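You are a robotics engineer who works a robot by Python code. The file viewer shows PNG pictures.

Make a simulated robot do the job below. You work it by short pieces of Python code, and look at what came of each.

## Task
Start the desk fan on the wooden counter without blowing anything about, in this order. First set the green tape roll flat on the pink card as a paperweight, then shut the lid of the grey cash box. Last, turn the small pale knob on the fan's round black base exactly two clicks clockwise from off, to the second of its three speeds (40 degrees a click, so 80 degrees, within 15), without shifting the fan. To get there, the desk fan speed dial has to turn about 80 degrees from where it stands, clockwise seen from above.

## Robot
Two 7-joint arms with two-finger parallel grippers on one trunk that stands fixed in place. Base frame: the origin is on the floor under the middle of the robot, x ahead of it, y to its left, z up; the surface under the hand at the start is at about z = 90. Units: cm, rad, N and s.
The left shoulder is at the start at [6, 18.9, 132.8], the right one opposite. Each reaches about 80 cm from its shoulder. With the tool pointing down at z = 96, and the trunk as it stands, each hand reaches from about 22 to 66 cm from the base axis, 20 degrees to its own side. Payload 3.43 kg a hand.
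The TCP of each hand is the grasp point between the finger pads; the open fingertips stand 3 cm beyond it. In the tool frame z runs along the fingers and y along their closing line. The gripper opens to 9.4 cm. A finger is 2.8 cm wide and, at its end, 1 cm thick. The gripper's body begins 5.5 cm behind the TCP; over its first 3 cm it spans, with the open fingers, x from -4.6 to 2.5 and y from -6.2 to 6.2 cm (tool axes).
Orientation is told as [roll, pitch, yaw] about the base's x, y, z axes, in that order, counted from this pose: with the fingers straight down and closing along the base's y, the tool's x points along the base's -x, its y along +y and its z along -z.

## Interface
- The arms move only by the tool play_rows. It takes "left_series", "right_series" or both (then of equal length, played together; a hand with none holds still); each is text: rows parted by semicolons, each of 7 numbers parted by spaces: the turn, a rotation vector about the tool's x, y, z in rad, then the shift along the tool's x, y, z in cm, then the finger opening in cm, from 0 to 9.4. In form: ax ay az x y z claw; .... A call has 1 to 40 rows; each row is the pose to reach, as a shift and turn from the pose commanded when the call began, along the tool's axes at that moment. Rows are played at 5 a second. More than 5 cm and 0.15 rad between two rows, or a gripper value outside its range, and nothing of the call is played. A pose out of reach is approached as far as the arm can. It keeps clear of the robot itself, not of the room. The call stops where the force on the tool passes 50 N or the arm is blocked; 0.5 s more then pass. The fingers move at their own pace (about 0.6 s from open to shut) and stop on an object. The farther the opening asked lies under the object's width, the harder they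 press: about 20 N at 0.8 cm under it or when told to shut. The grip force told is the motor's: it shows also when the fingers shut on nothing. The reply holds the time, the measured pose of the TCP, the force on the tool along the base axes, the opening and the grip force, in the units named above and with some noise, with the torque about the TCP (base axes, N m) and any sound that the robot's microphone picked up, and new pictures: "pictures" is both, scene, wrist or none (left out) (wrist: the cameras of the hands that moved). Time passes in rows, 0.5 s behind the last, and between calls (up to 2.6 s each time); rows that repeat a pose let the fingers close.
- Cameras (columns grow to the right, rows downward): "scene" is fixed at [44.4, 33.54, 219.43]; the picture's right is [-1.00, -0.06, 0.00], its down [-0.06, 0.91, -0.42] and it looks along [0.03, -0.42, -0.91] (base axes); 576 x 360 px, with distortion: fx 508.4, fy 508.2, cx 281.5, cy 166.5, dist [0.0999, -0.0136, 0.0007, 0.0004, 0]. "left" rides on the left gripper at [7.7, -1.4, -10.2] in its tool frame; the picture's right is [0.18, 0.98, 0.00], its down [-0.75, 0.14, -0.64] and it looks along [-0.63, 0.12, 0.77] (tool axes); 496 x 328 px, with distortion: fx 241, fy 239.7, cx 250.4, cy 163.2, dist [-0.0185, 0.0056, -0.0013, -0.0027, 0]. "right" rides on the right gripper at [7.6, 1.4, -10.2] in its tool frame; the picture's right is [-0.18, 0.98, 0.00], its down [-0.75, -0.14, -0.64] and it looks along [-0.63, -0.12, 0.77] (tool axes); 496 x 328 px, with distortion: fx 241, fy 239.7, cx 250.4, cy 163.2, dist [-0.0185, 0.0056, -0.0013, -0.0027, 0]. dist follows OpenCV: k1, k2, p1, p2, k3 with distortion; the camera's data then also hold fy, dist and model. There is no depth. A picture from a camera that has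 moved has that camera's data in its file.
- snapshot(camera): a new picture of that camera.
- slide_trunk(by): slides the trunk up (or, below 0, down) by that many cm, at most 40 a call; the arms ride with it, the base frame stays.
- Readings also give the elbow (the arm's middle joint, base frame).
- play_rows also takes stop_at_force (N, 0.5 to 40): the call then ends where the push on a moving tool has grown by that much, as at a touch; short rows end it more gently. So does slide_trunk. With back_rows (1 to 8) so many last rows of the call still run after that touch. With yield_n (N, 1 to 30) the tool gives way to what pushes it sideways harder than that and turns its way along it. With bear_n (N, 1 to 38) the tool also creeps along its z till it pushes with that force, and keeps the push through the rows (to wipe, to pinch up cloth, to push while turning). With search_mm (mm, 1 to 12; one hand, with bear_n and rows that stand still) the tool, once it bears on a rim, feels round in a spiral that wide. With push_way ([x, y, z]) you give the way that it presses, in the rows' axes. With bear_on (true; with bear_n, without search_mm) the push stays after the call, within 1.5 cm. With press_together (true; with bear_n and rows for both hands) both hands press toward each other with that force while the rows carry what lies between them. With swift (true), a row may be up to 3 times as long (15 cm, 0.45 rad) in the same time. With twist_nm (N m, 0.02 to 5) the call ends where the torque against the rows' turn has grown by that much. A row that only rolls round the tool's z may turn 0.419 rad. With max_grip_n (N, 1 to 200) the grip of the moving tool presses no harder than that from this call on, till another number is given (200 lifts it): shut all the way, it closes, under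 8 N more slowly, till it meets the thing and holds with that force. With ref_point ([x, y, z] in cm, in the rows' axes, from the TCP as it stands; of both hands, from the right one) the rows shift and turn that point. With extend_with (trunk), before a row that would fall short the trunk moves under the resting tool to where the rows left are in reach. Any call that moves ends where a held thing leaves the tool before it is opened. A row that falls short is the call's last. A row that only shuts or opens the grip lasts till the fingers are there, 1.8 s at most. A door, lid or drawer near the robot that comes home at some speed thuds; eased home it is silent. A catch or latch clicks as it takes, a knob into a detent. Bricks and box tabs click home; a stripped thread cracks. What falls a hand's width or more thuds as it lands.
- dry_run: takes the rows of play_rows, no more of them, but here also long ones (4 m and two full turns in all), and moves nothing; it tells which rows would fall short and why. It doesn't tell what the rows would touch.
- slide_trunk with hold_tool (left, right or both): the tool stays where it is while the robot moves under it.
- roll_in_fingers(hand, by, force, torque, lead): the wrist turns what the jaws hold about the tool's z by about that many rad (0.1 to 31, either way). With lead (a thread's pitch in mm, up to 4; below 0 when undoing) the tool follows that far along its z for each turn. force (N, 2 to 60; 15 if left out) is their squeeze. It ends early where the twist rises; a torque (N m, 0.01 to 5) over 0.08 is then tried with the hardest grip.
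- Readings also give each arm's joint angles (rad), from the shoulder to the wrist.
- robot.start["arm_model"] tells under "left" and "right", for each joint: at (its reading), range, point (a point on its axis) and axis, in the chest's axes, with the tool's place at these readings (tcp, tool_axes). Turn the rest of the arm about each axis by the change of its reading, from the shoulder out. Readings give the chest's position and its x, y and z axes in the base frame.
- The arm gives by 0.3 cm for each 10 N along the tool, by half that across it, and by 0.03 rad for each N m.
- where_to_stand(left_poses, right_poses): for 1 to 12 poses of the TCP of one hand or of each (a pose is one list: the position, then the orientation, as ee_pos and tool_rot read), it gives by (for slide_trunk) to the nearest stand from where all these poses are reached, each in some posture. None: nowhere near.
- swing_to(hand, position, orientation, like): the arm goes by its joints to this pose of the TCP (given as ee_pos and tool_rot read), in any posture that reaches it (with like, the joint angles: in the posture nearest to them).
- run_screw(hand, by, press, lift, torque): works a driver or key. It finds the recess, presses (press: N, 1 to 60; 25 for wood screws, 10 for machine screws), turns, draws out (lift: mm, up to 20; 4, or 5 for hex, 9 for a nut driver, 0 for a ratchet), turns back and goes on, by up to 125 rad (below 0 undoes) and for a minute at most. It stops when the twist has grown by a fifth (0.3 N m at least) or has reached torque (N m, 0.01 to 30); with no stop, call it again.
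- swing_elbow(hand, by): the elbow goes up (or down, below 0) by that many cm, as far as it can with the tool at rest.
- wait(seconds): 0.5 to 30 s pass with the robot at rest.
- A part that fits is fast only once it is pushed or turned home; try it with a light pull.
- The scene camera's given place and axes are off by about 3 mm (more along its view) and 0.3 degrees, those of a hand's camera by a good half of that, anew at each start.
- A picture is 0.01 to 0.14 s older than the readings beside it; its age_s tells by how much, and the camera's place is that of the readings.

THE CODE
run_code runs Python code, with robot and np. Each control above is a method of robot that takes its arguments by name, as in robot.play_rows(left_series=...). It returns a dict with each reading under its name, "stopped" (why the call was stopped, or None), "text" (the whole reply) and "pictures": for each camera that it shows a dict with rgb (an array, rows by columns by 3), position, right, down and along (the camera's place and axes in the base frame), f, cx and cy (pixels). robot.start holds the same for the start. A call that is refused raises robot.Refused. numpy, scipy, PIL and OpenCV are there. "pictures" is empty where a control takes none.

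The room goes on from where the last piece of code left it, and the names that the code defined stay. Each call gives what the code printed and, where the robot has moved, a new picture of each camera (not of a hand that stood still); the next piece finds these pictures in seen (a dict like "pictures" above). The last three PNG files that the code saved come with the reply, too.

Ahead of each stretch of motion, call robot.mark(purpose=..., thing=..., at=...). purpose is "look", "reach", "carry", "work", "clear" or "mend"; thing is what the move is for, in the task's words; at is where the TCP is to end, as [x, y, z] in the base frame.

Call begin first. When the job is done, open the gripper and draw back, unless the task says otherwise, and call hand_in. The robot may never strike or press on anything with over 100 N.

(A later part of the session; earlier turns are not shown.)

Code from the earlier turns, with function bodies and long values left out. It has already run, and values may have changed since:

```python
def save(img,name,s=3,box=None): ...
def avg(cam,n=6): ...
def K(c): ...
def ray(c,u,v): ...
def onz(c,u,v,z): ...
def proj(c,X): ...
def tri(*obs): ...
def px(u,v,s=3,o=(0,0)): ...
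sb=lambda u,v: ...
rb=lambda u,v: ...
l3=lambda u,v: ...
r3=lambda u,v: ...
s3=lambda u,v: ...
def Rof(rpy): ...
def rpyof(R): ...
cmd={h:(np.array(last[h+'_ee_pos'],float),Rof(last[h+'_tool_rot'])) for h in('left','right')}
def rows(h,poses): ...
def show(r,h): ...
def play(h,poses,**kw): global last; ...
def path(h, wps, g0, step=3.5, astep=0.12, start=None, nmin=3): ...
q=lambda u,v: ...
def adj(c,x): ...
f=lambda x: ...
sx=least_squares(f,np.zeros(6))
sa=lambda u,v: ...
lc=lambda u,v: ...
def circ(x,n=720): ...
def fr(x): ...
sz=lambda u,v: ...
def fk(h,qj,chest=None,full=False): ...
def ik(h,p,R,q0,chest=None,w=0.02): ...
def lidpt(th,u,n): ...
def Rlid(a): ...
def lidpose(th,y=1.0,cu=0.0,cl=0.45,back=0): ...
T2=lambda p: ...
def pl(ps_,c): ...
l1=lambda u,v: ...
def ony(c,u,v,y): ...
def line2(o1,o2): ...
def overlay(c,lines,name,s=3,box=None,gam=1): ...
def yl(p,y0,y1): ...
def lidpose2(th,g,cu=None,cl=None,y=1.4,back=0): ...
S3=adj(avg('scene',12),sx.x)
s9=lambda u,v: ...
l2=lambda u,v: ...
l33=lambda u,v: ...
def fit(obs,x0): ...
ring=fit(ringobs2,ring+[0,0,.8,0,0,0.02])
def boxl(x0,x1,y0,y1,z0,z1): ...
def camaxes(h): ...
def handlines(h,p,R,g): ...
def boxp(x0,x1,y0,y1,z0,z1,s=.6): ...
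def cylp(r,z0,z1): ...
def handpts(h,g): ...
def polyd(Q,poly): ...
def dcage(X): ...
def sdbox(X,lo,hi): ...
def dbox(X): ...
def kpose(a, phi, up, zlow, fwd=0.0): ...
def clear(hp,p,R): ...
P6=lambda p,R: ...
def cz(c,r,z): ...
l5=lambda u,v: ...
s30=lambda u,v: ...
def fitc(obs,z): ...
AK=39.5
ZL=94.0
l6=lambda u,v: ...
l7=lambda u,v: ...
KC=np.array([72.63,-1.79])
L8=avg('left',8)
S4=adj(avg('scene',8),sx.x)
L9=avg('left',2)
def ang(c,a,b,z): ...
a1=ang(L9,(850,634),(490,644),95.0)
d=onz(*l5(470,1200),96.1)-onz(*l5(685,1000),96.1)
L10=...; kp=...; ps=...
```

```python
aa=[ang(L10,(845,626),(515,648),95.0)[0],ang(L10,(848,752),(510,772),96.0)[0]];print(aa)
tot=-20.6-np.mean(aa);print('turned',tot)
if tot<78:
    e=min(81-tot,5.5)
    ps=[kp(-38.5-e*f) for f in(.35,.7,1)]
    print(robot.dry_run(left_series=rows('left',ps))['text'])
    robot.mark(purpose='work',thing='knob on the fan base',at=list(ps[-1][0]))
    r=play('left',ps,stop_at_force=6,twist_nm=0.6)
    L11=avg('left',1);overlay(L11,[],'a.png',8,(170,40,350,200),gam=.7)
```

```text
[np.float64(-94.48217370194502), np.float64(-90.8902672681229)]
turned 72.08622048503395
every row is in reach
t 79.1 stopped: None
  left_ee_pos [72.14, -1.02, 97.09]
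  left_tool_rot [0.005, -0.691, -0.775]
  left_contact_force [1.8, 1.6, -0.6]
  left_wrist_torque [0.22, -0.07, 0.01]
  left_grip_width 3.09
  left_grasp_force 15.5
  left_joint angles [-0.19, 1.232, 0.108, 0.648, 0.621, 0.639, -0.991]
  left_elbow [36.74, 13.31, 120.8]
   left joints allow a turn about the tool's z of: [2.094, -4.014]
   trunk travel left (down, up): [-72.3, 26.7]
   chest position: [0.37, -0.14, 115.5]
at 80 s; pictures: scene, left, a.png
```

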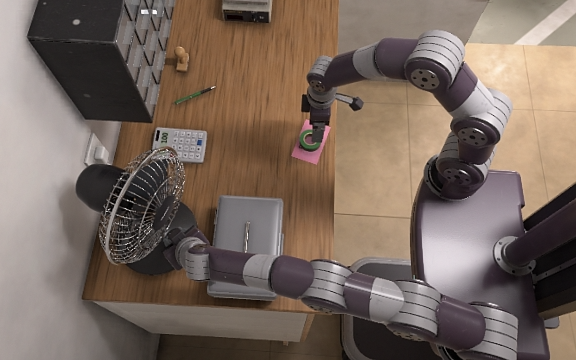

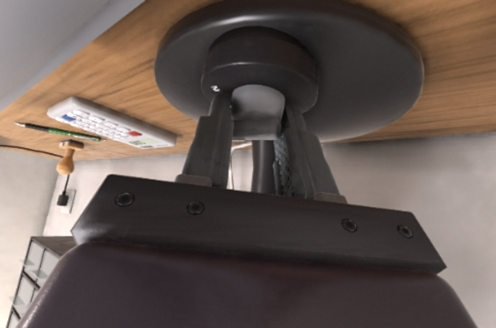

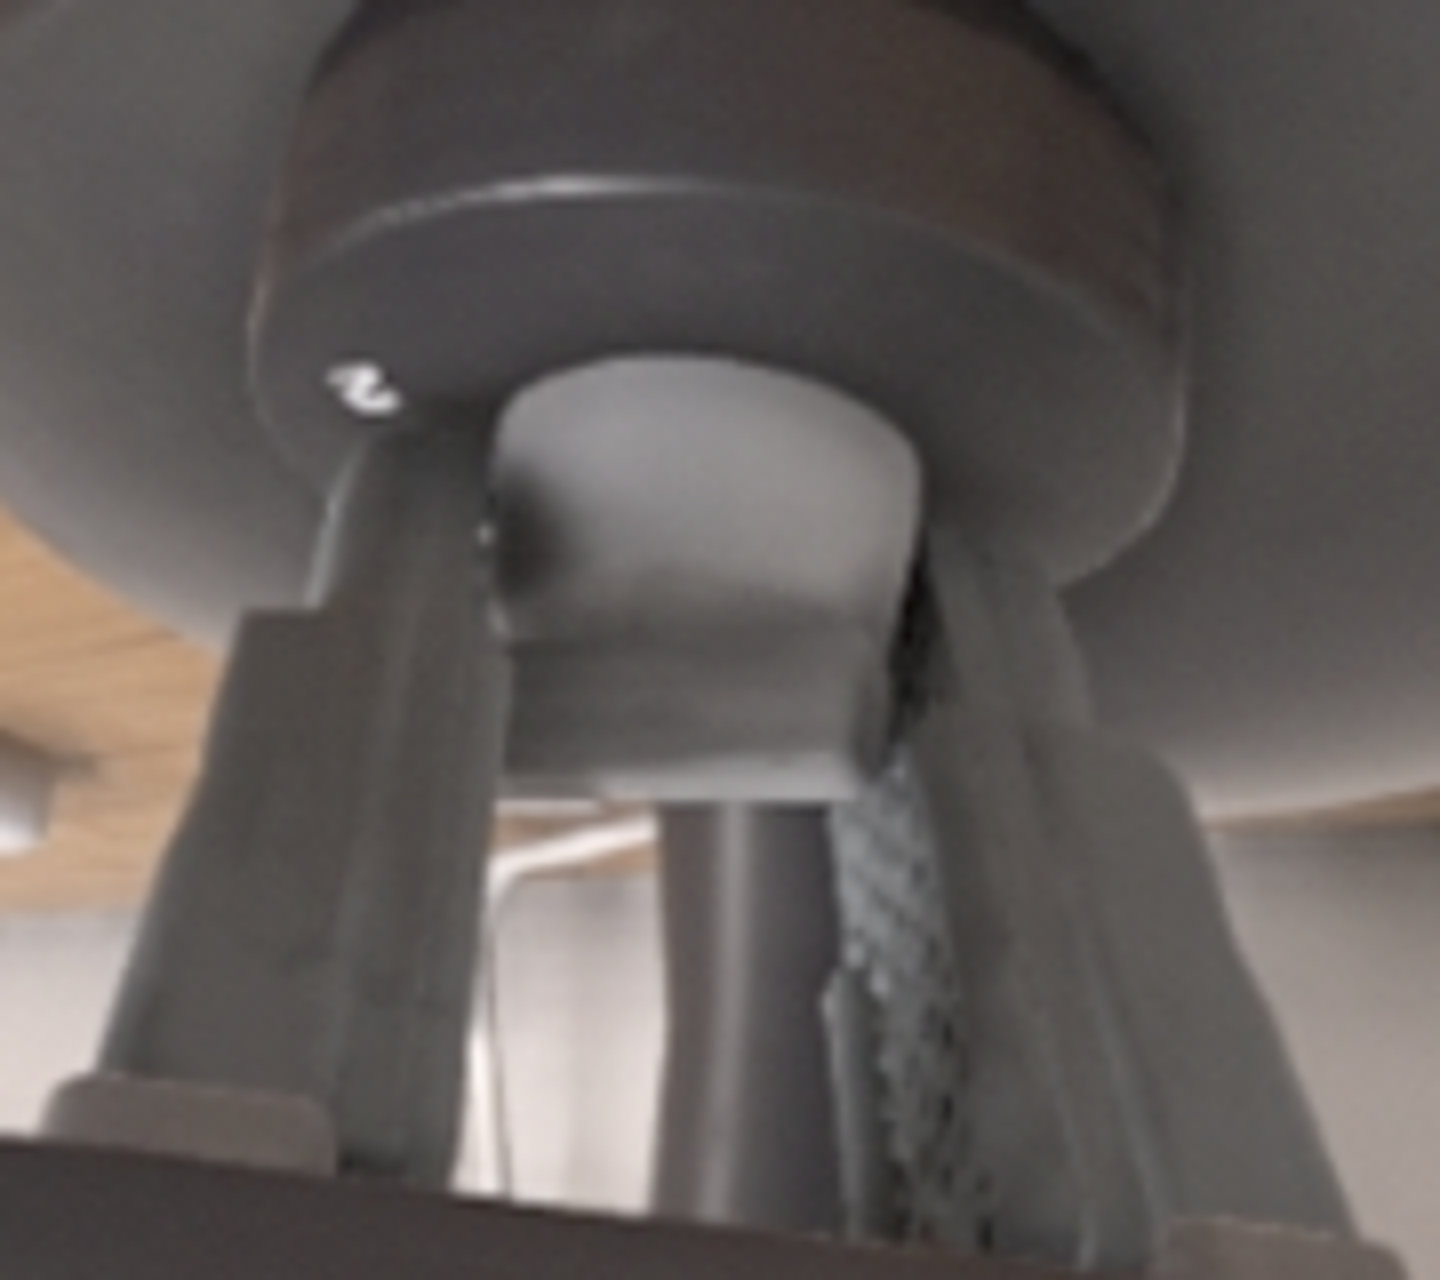

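```python
p0,R0_=cmd['left']
end=(np.array([56,4,111.]),kpose(36,-22,0,94)[1],6.0)
ps=[(p0,R0_,4.8)]+path('left',[(p0-R0_[:,2]*3.5+[-.2,0,0],R0_,4.8),(p0+[-7,4,6.5],R0_,5.2),end],4.8,step=2.8)
hp=handpts('left',5);print([[round(float(a),1) for a,b in clear(hp,p,R)] for p,R,g in ps])
robot.mark(purpose='clear',thing='knob on the fan base',at=list(end[0]))
r=play('left',ps)
S5=adj(avg('scene',3),sx.x);L12=avg('left',2)
def bar(t,z=96.1):
    t=np.radians(t);u=np.array([np.cos(t),np.sin(t)]);v=np.array([-u[1],u[0]])
    return [[*(KC+a*1.42*u+b*.36*v),z] for a,b in[(1,1),(1,-1),(-1,-1),(-1,1),(1,1)]]
overlay(S5,[(bar(-100.6),(255,0,0))],'a.png',30,(158,222,200,260),gam=.7)
u,v=proj(L12,[*KC,95])[0].astype(int);bx=(u-35,v-35,u+35,v+35);print(bx)
overlay(L12,[(bar(-100.6),(255,0,0))],'b.png',20,bx,gam=.7)
save(np.hstack([S3['rgb'][110:310,70:340],S5['rgb'][110:310,70:340]]),'c.png',3.5)
```

```text
[[0.6, 0.8], [0.9, 1.5], [1.6, 2.9], [3.3, 2.7], [4.8, 2.0], [5.8, 2.8], [7.4, 4.4], [9.2, 6.0], [11.2, 7.0], [12.6, 8.0], [13.2, 8.6]]
t 84.0 stopped: None
  left_ee_pos [56.0, 4.12, 110.87]
  left_tool_rot [0.0, -0.632, -0.383]
  left_contact_force [-0.3, 0.4, -0.7]
  left_wrist_torque [0.0, 0.01, -0.02]
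  left_grip_width 6.09
  left_grasp_force 0.0
  left_joint angles [-0.258, 0.312, 0.284, 1.655, 0.286, 0.269, -0.377]
  left_elbow [22.15, 14.58, 141.76]
   left joints allow a turn about the tool's z of: [2.618, -3.316]
   trunk travel left (down, up): [-72.3, 26.7]
   chest position: [0.18, -0.06, 115.46]
(np.int64(215), np.int64(44), np.int64(285), np.int64(114))
at 87 s; pictures: scene, left, a.png, b.png, c.png
```

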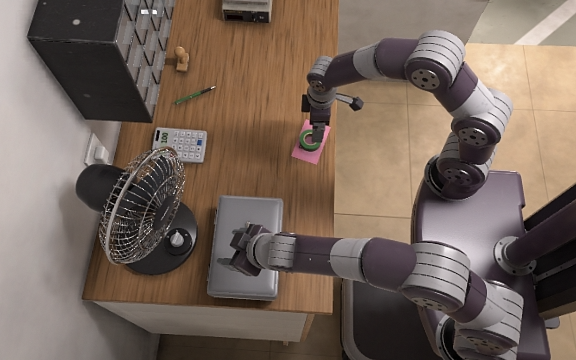

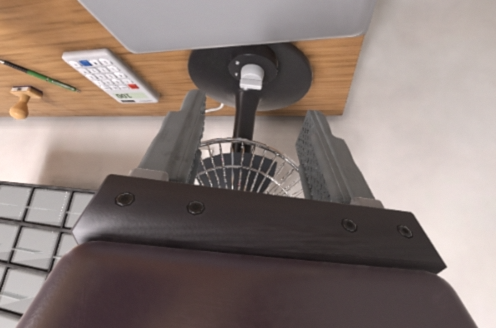

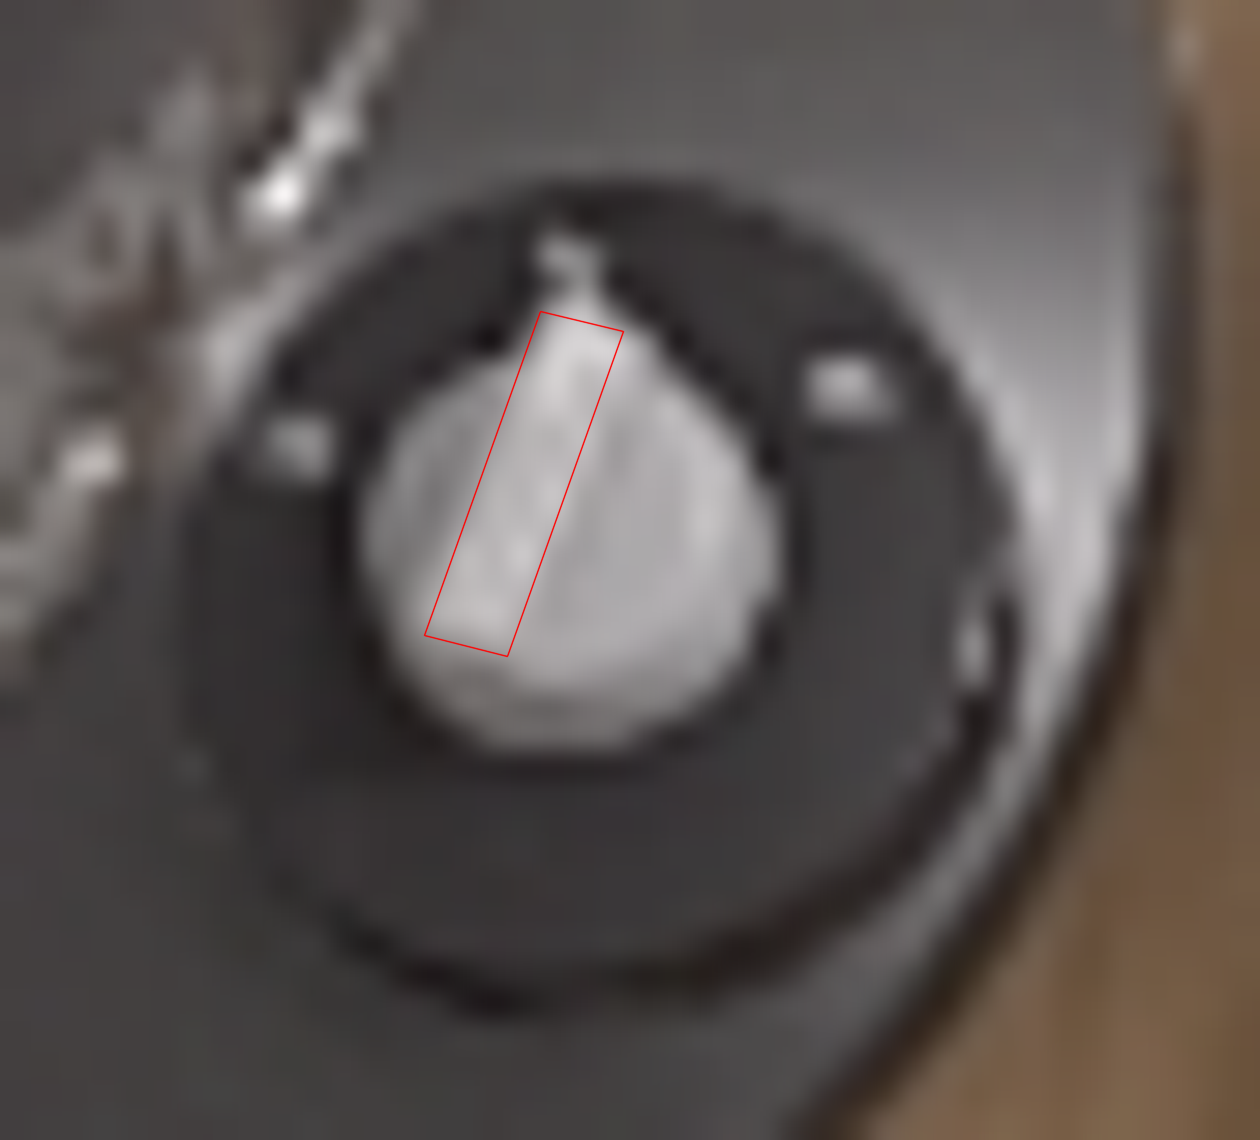

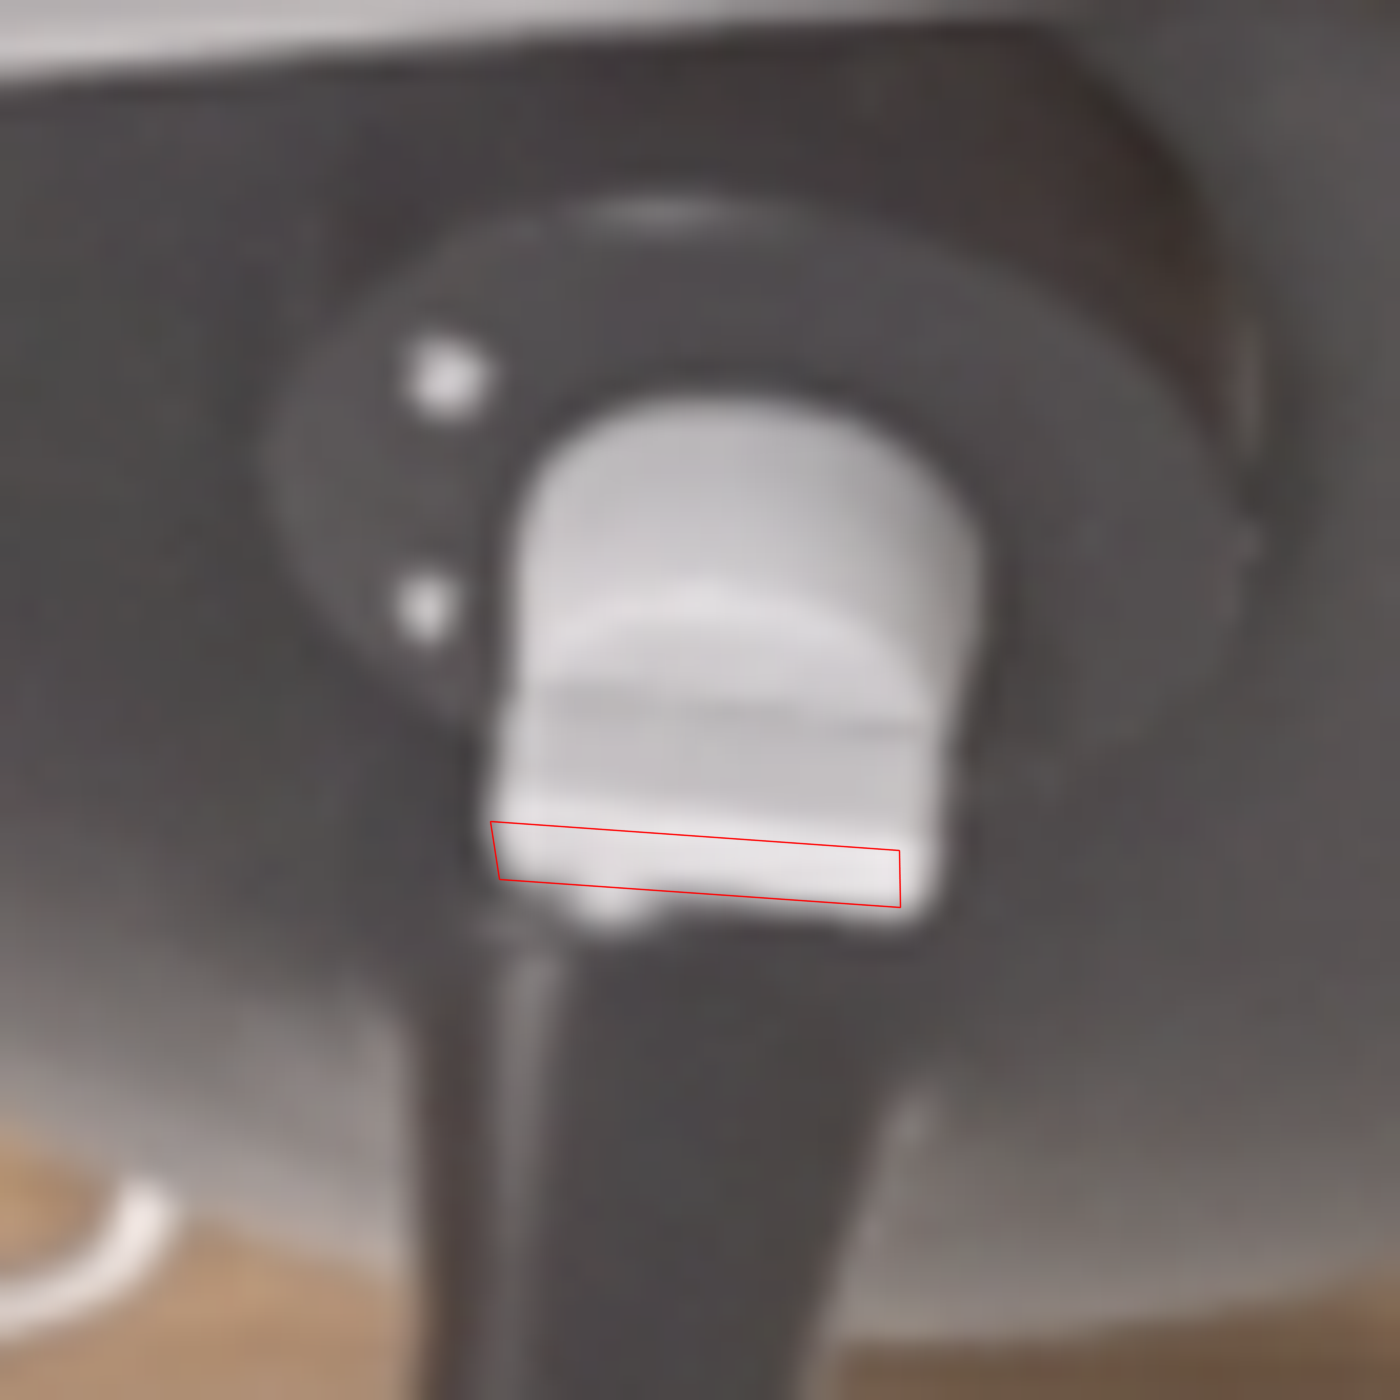

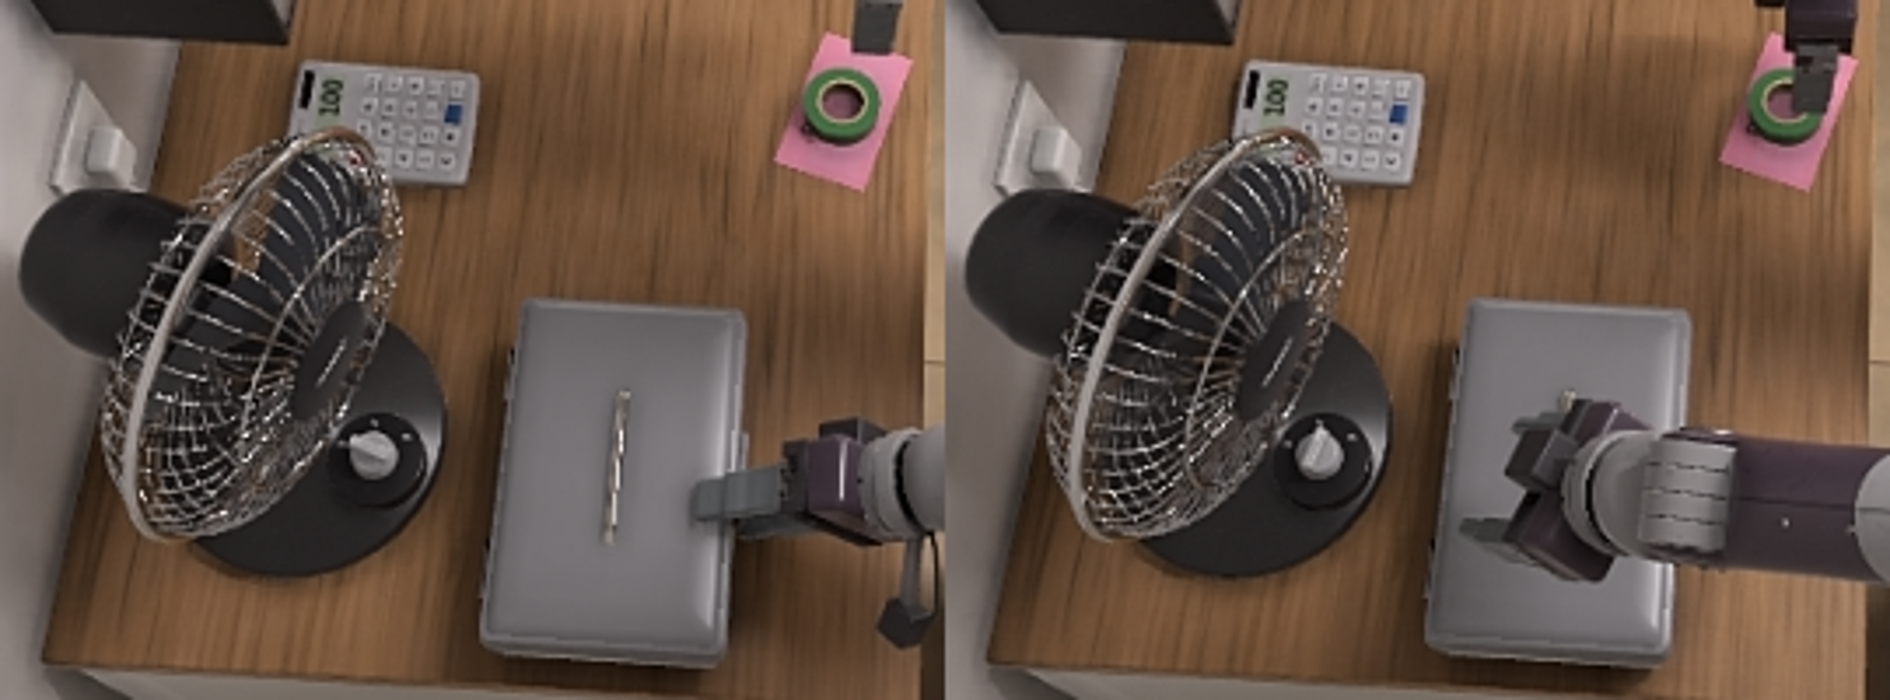

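```python
robot.mark(purpose='clear',thing='desk fan',at=[56,4,122.9])
last=r=robot.slide_trunk(by=12);print(r['left_ee_pos'],r['right_ee_pos'],r['stopped'])
```

```text
[56.15, 4.09, 122.89] [38.82, -33.77, 115.1] None
at 91 s; pictures: scene, right, left
```

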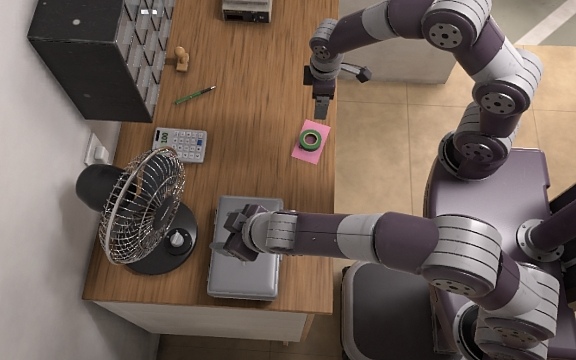

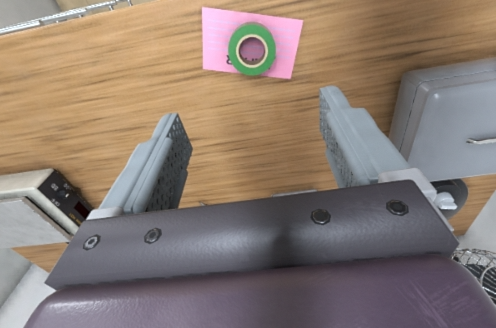

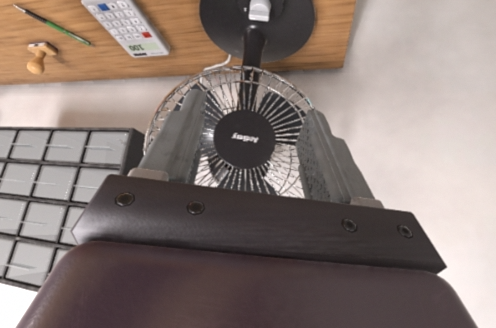

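Request:
hand_in()

```text
Handed in.
```

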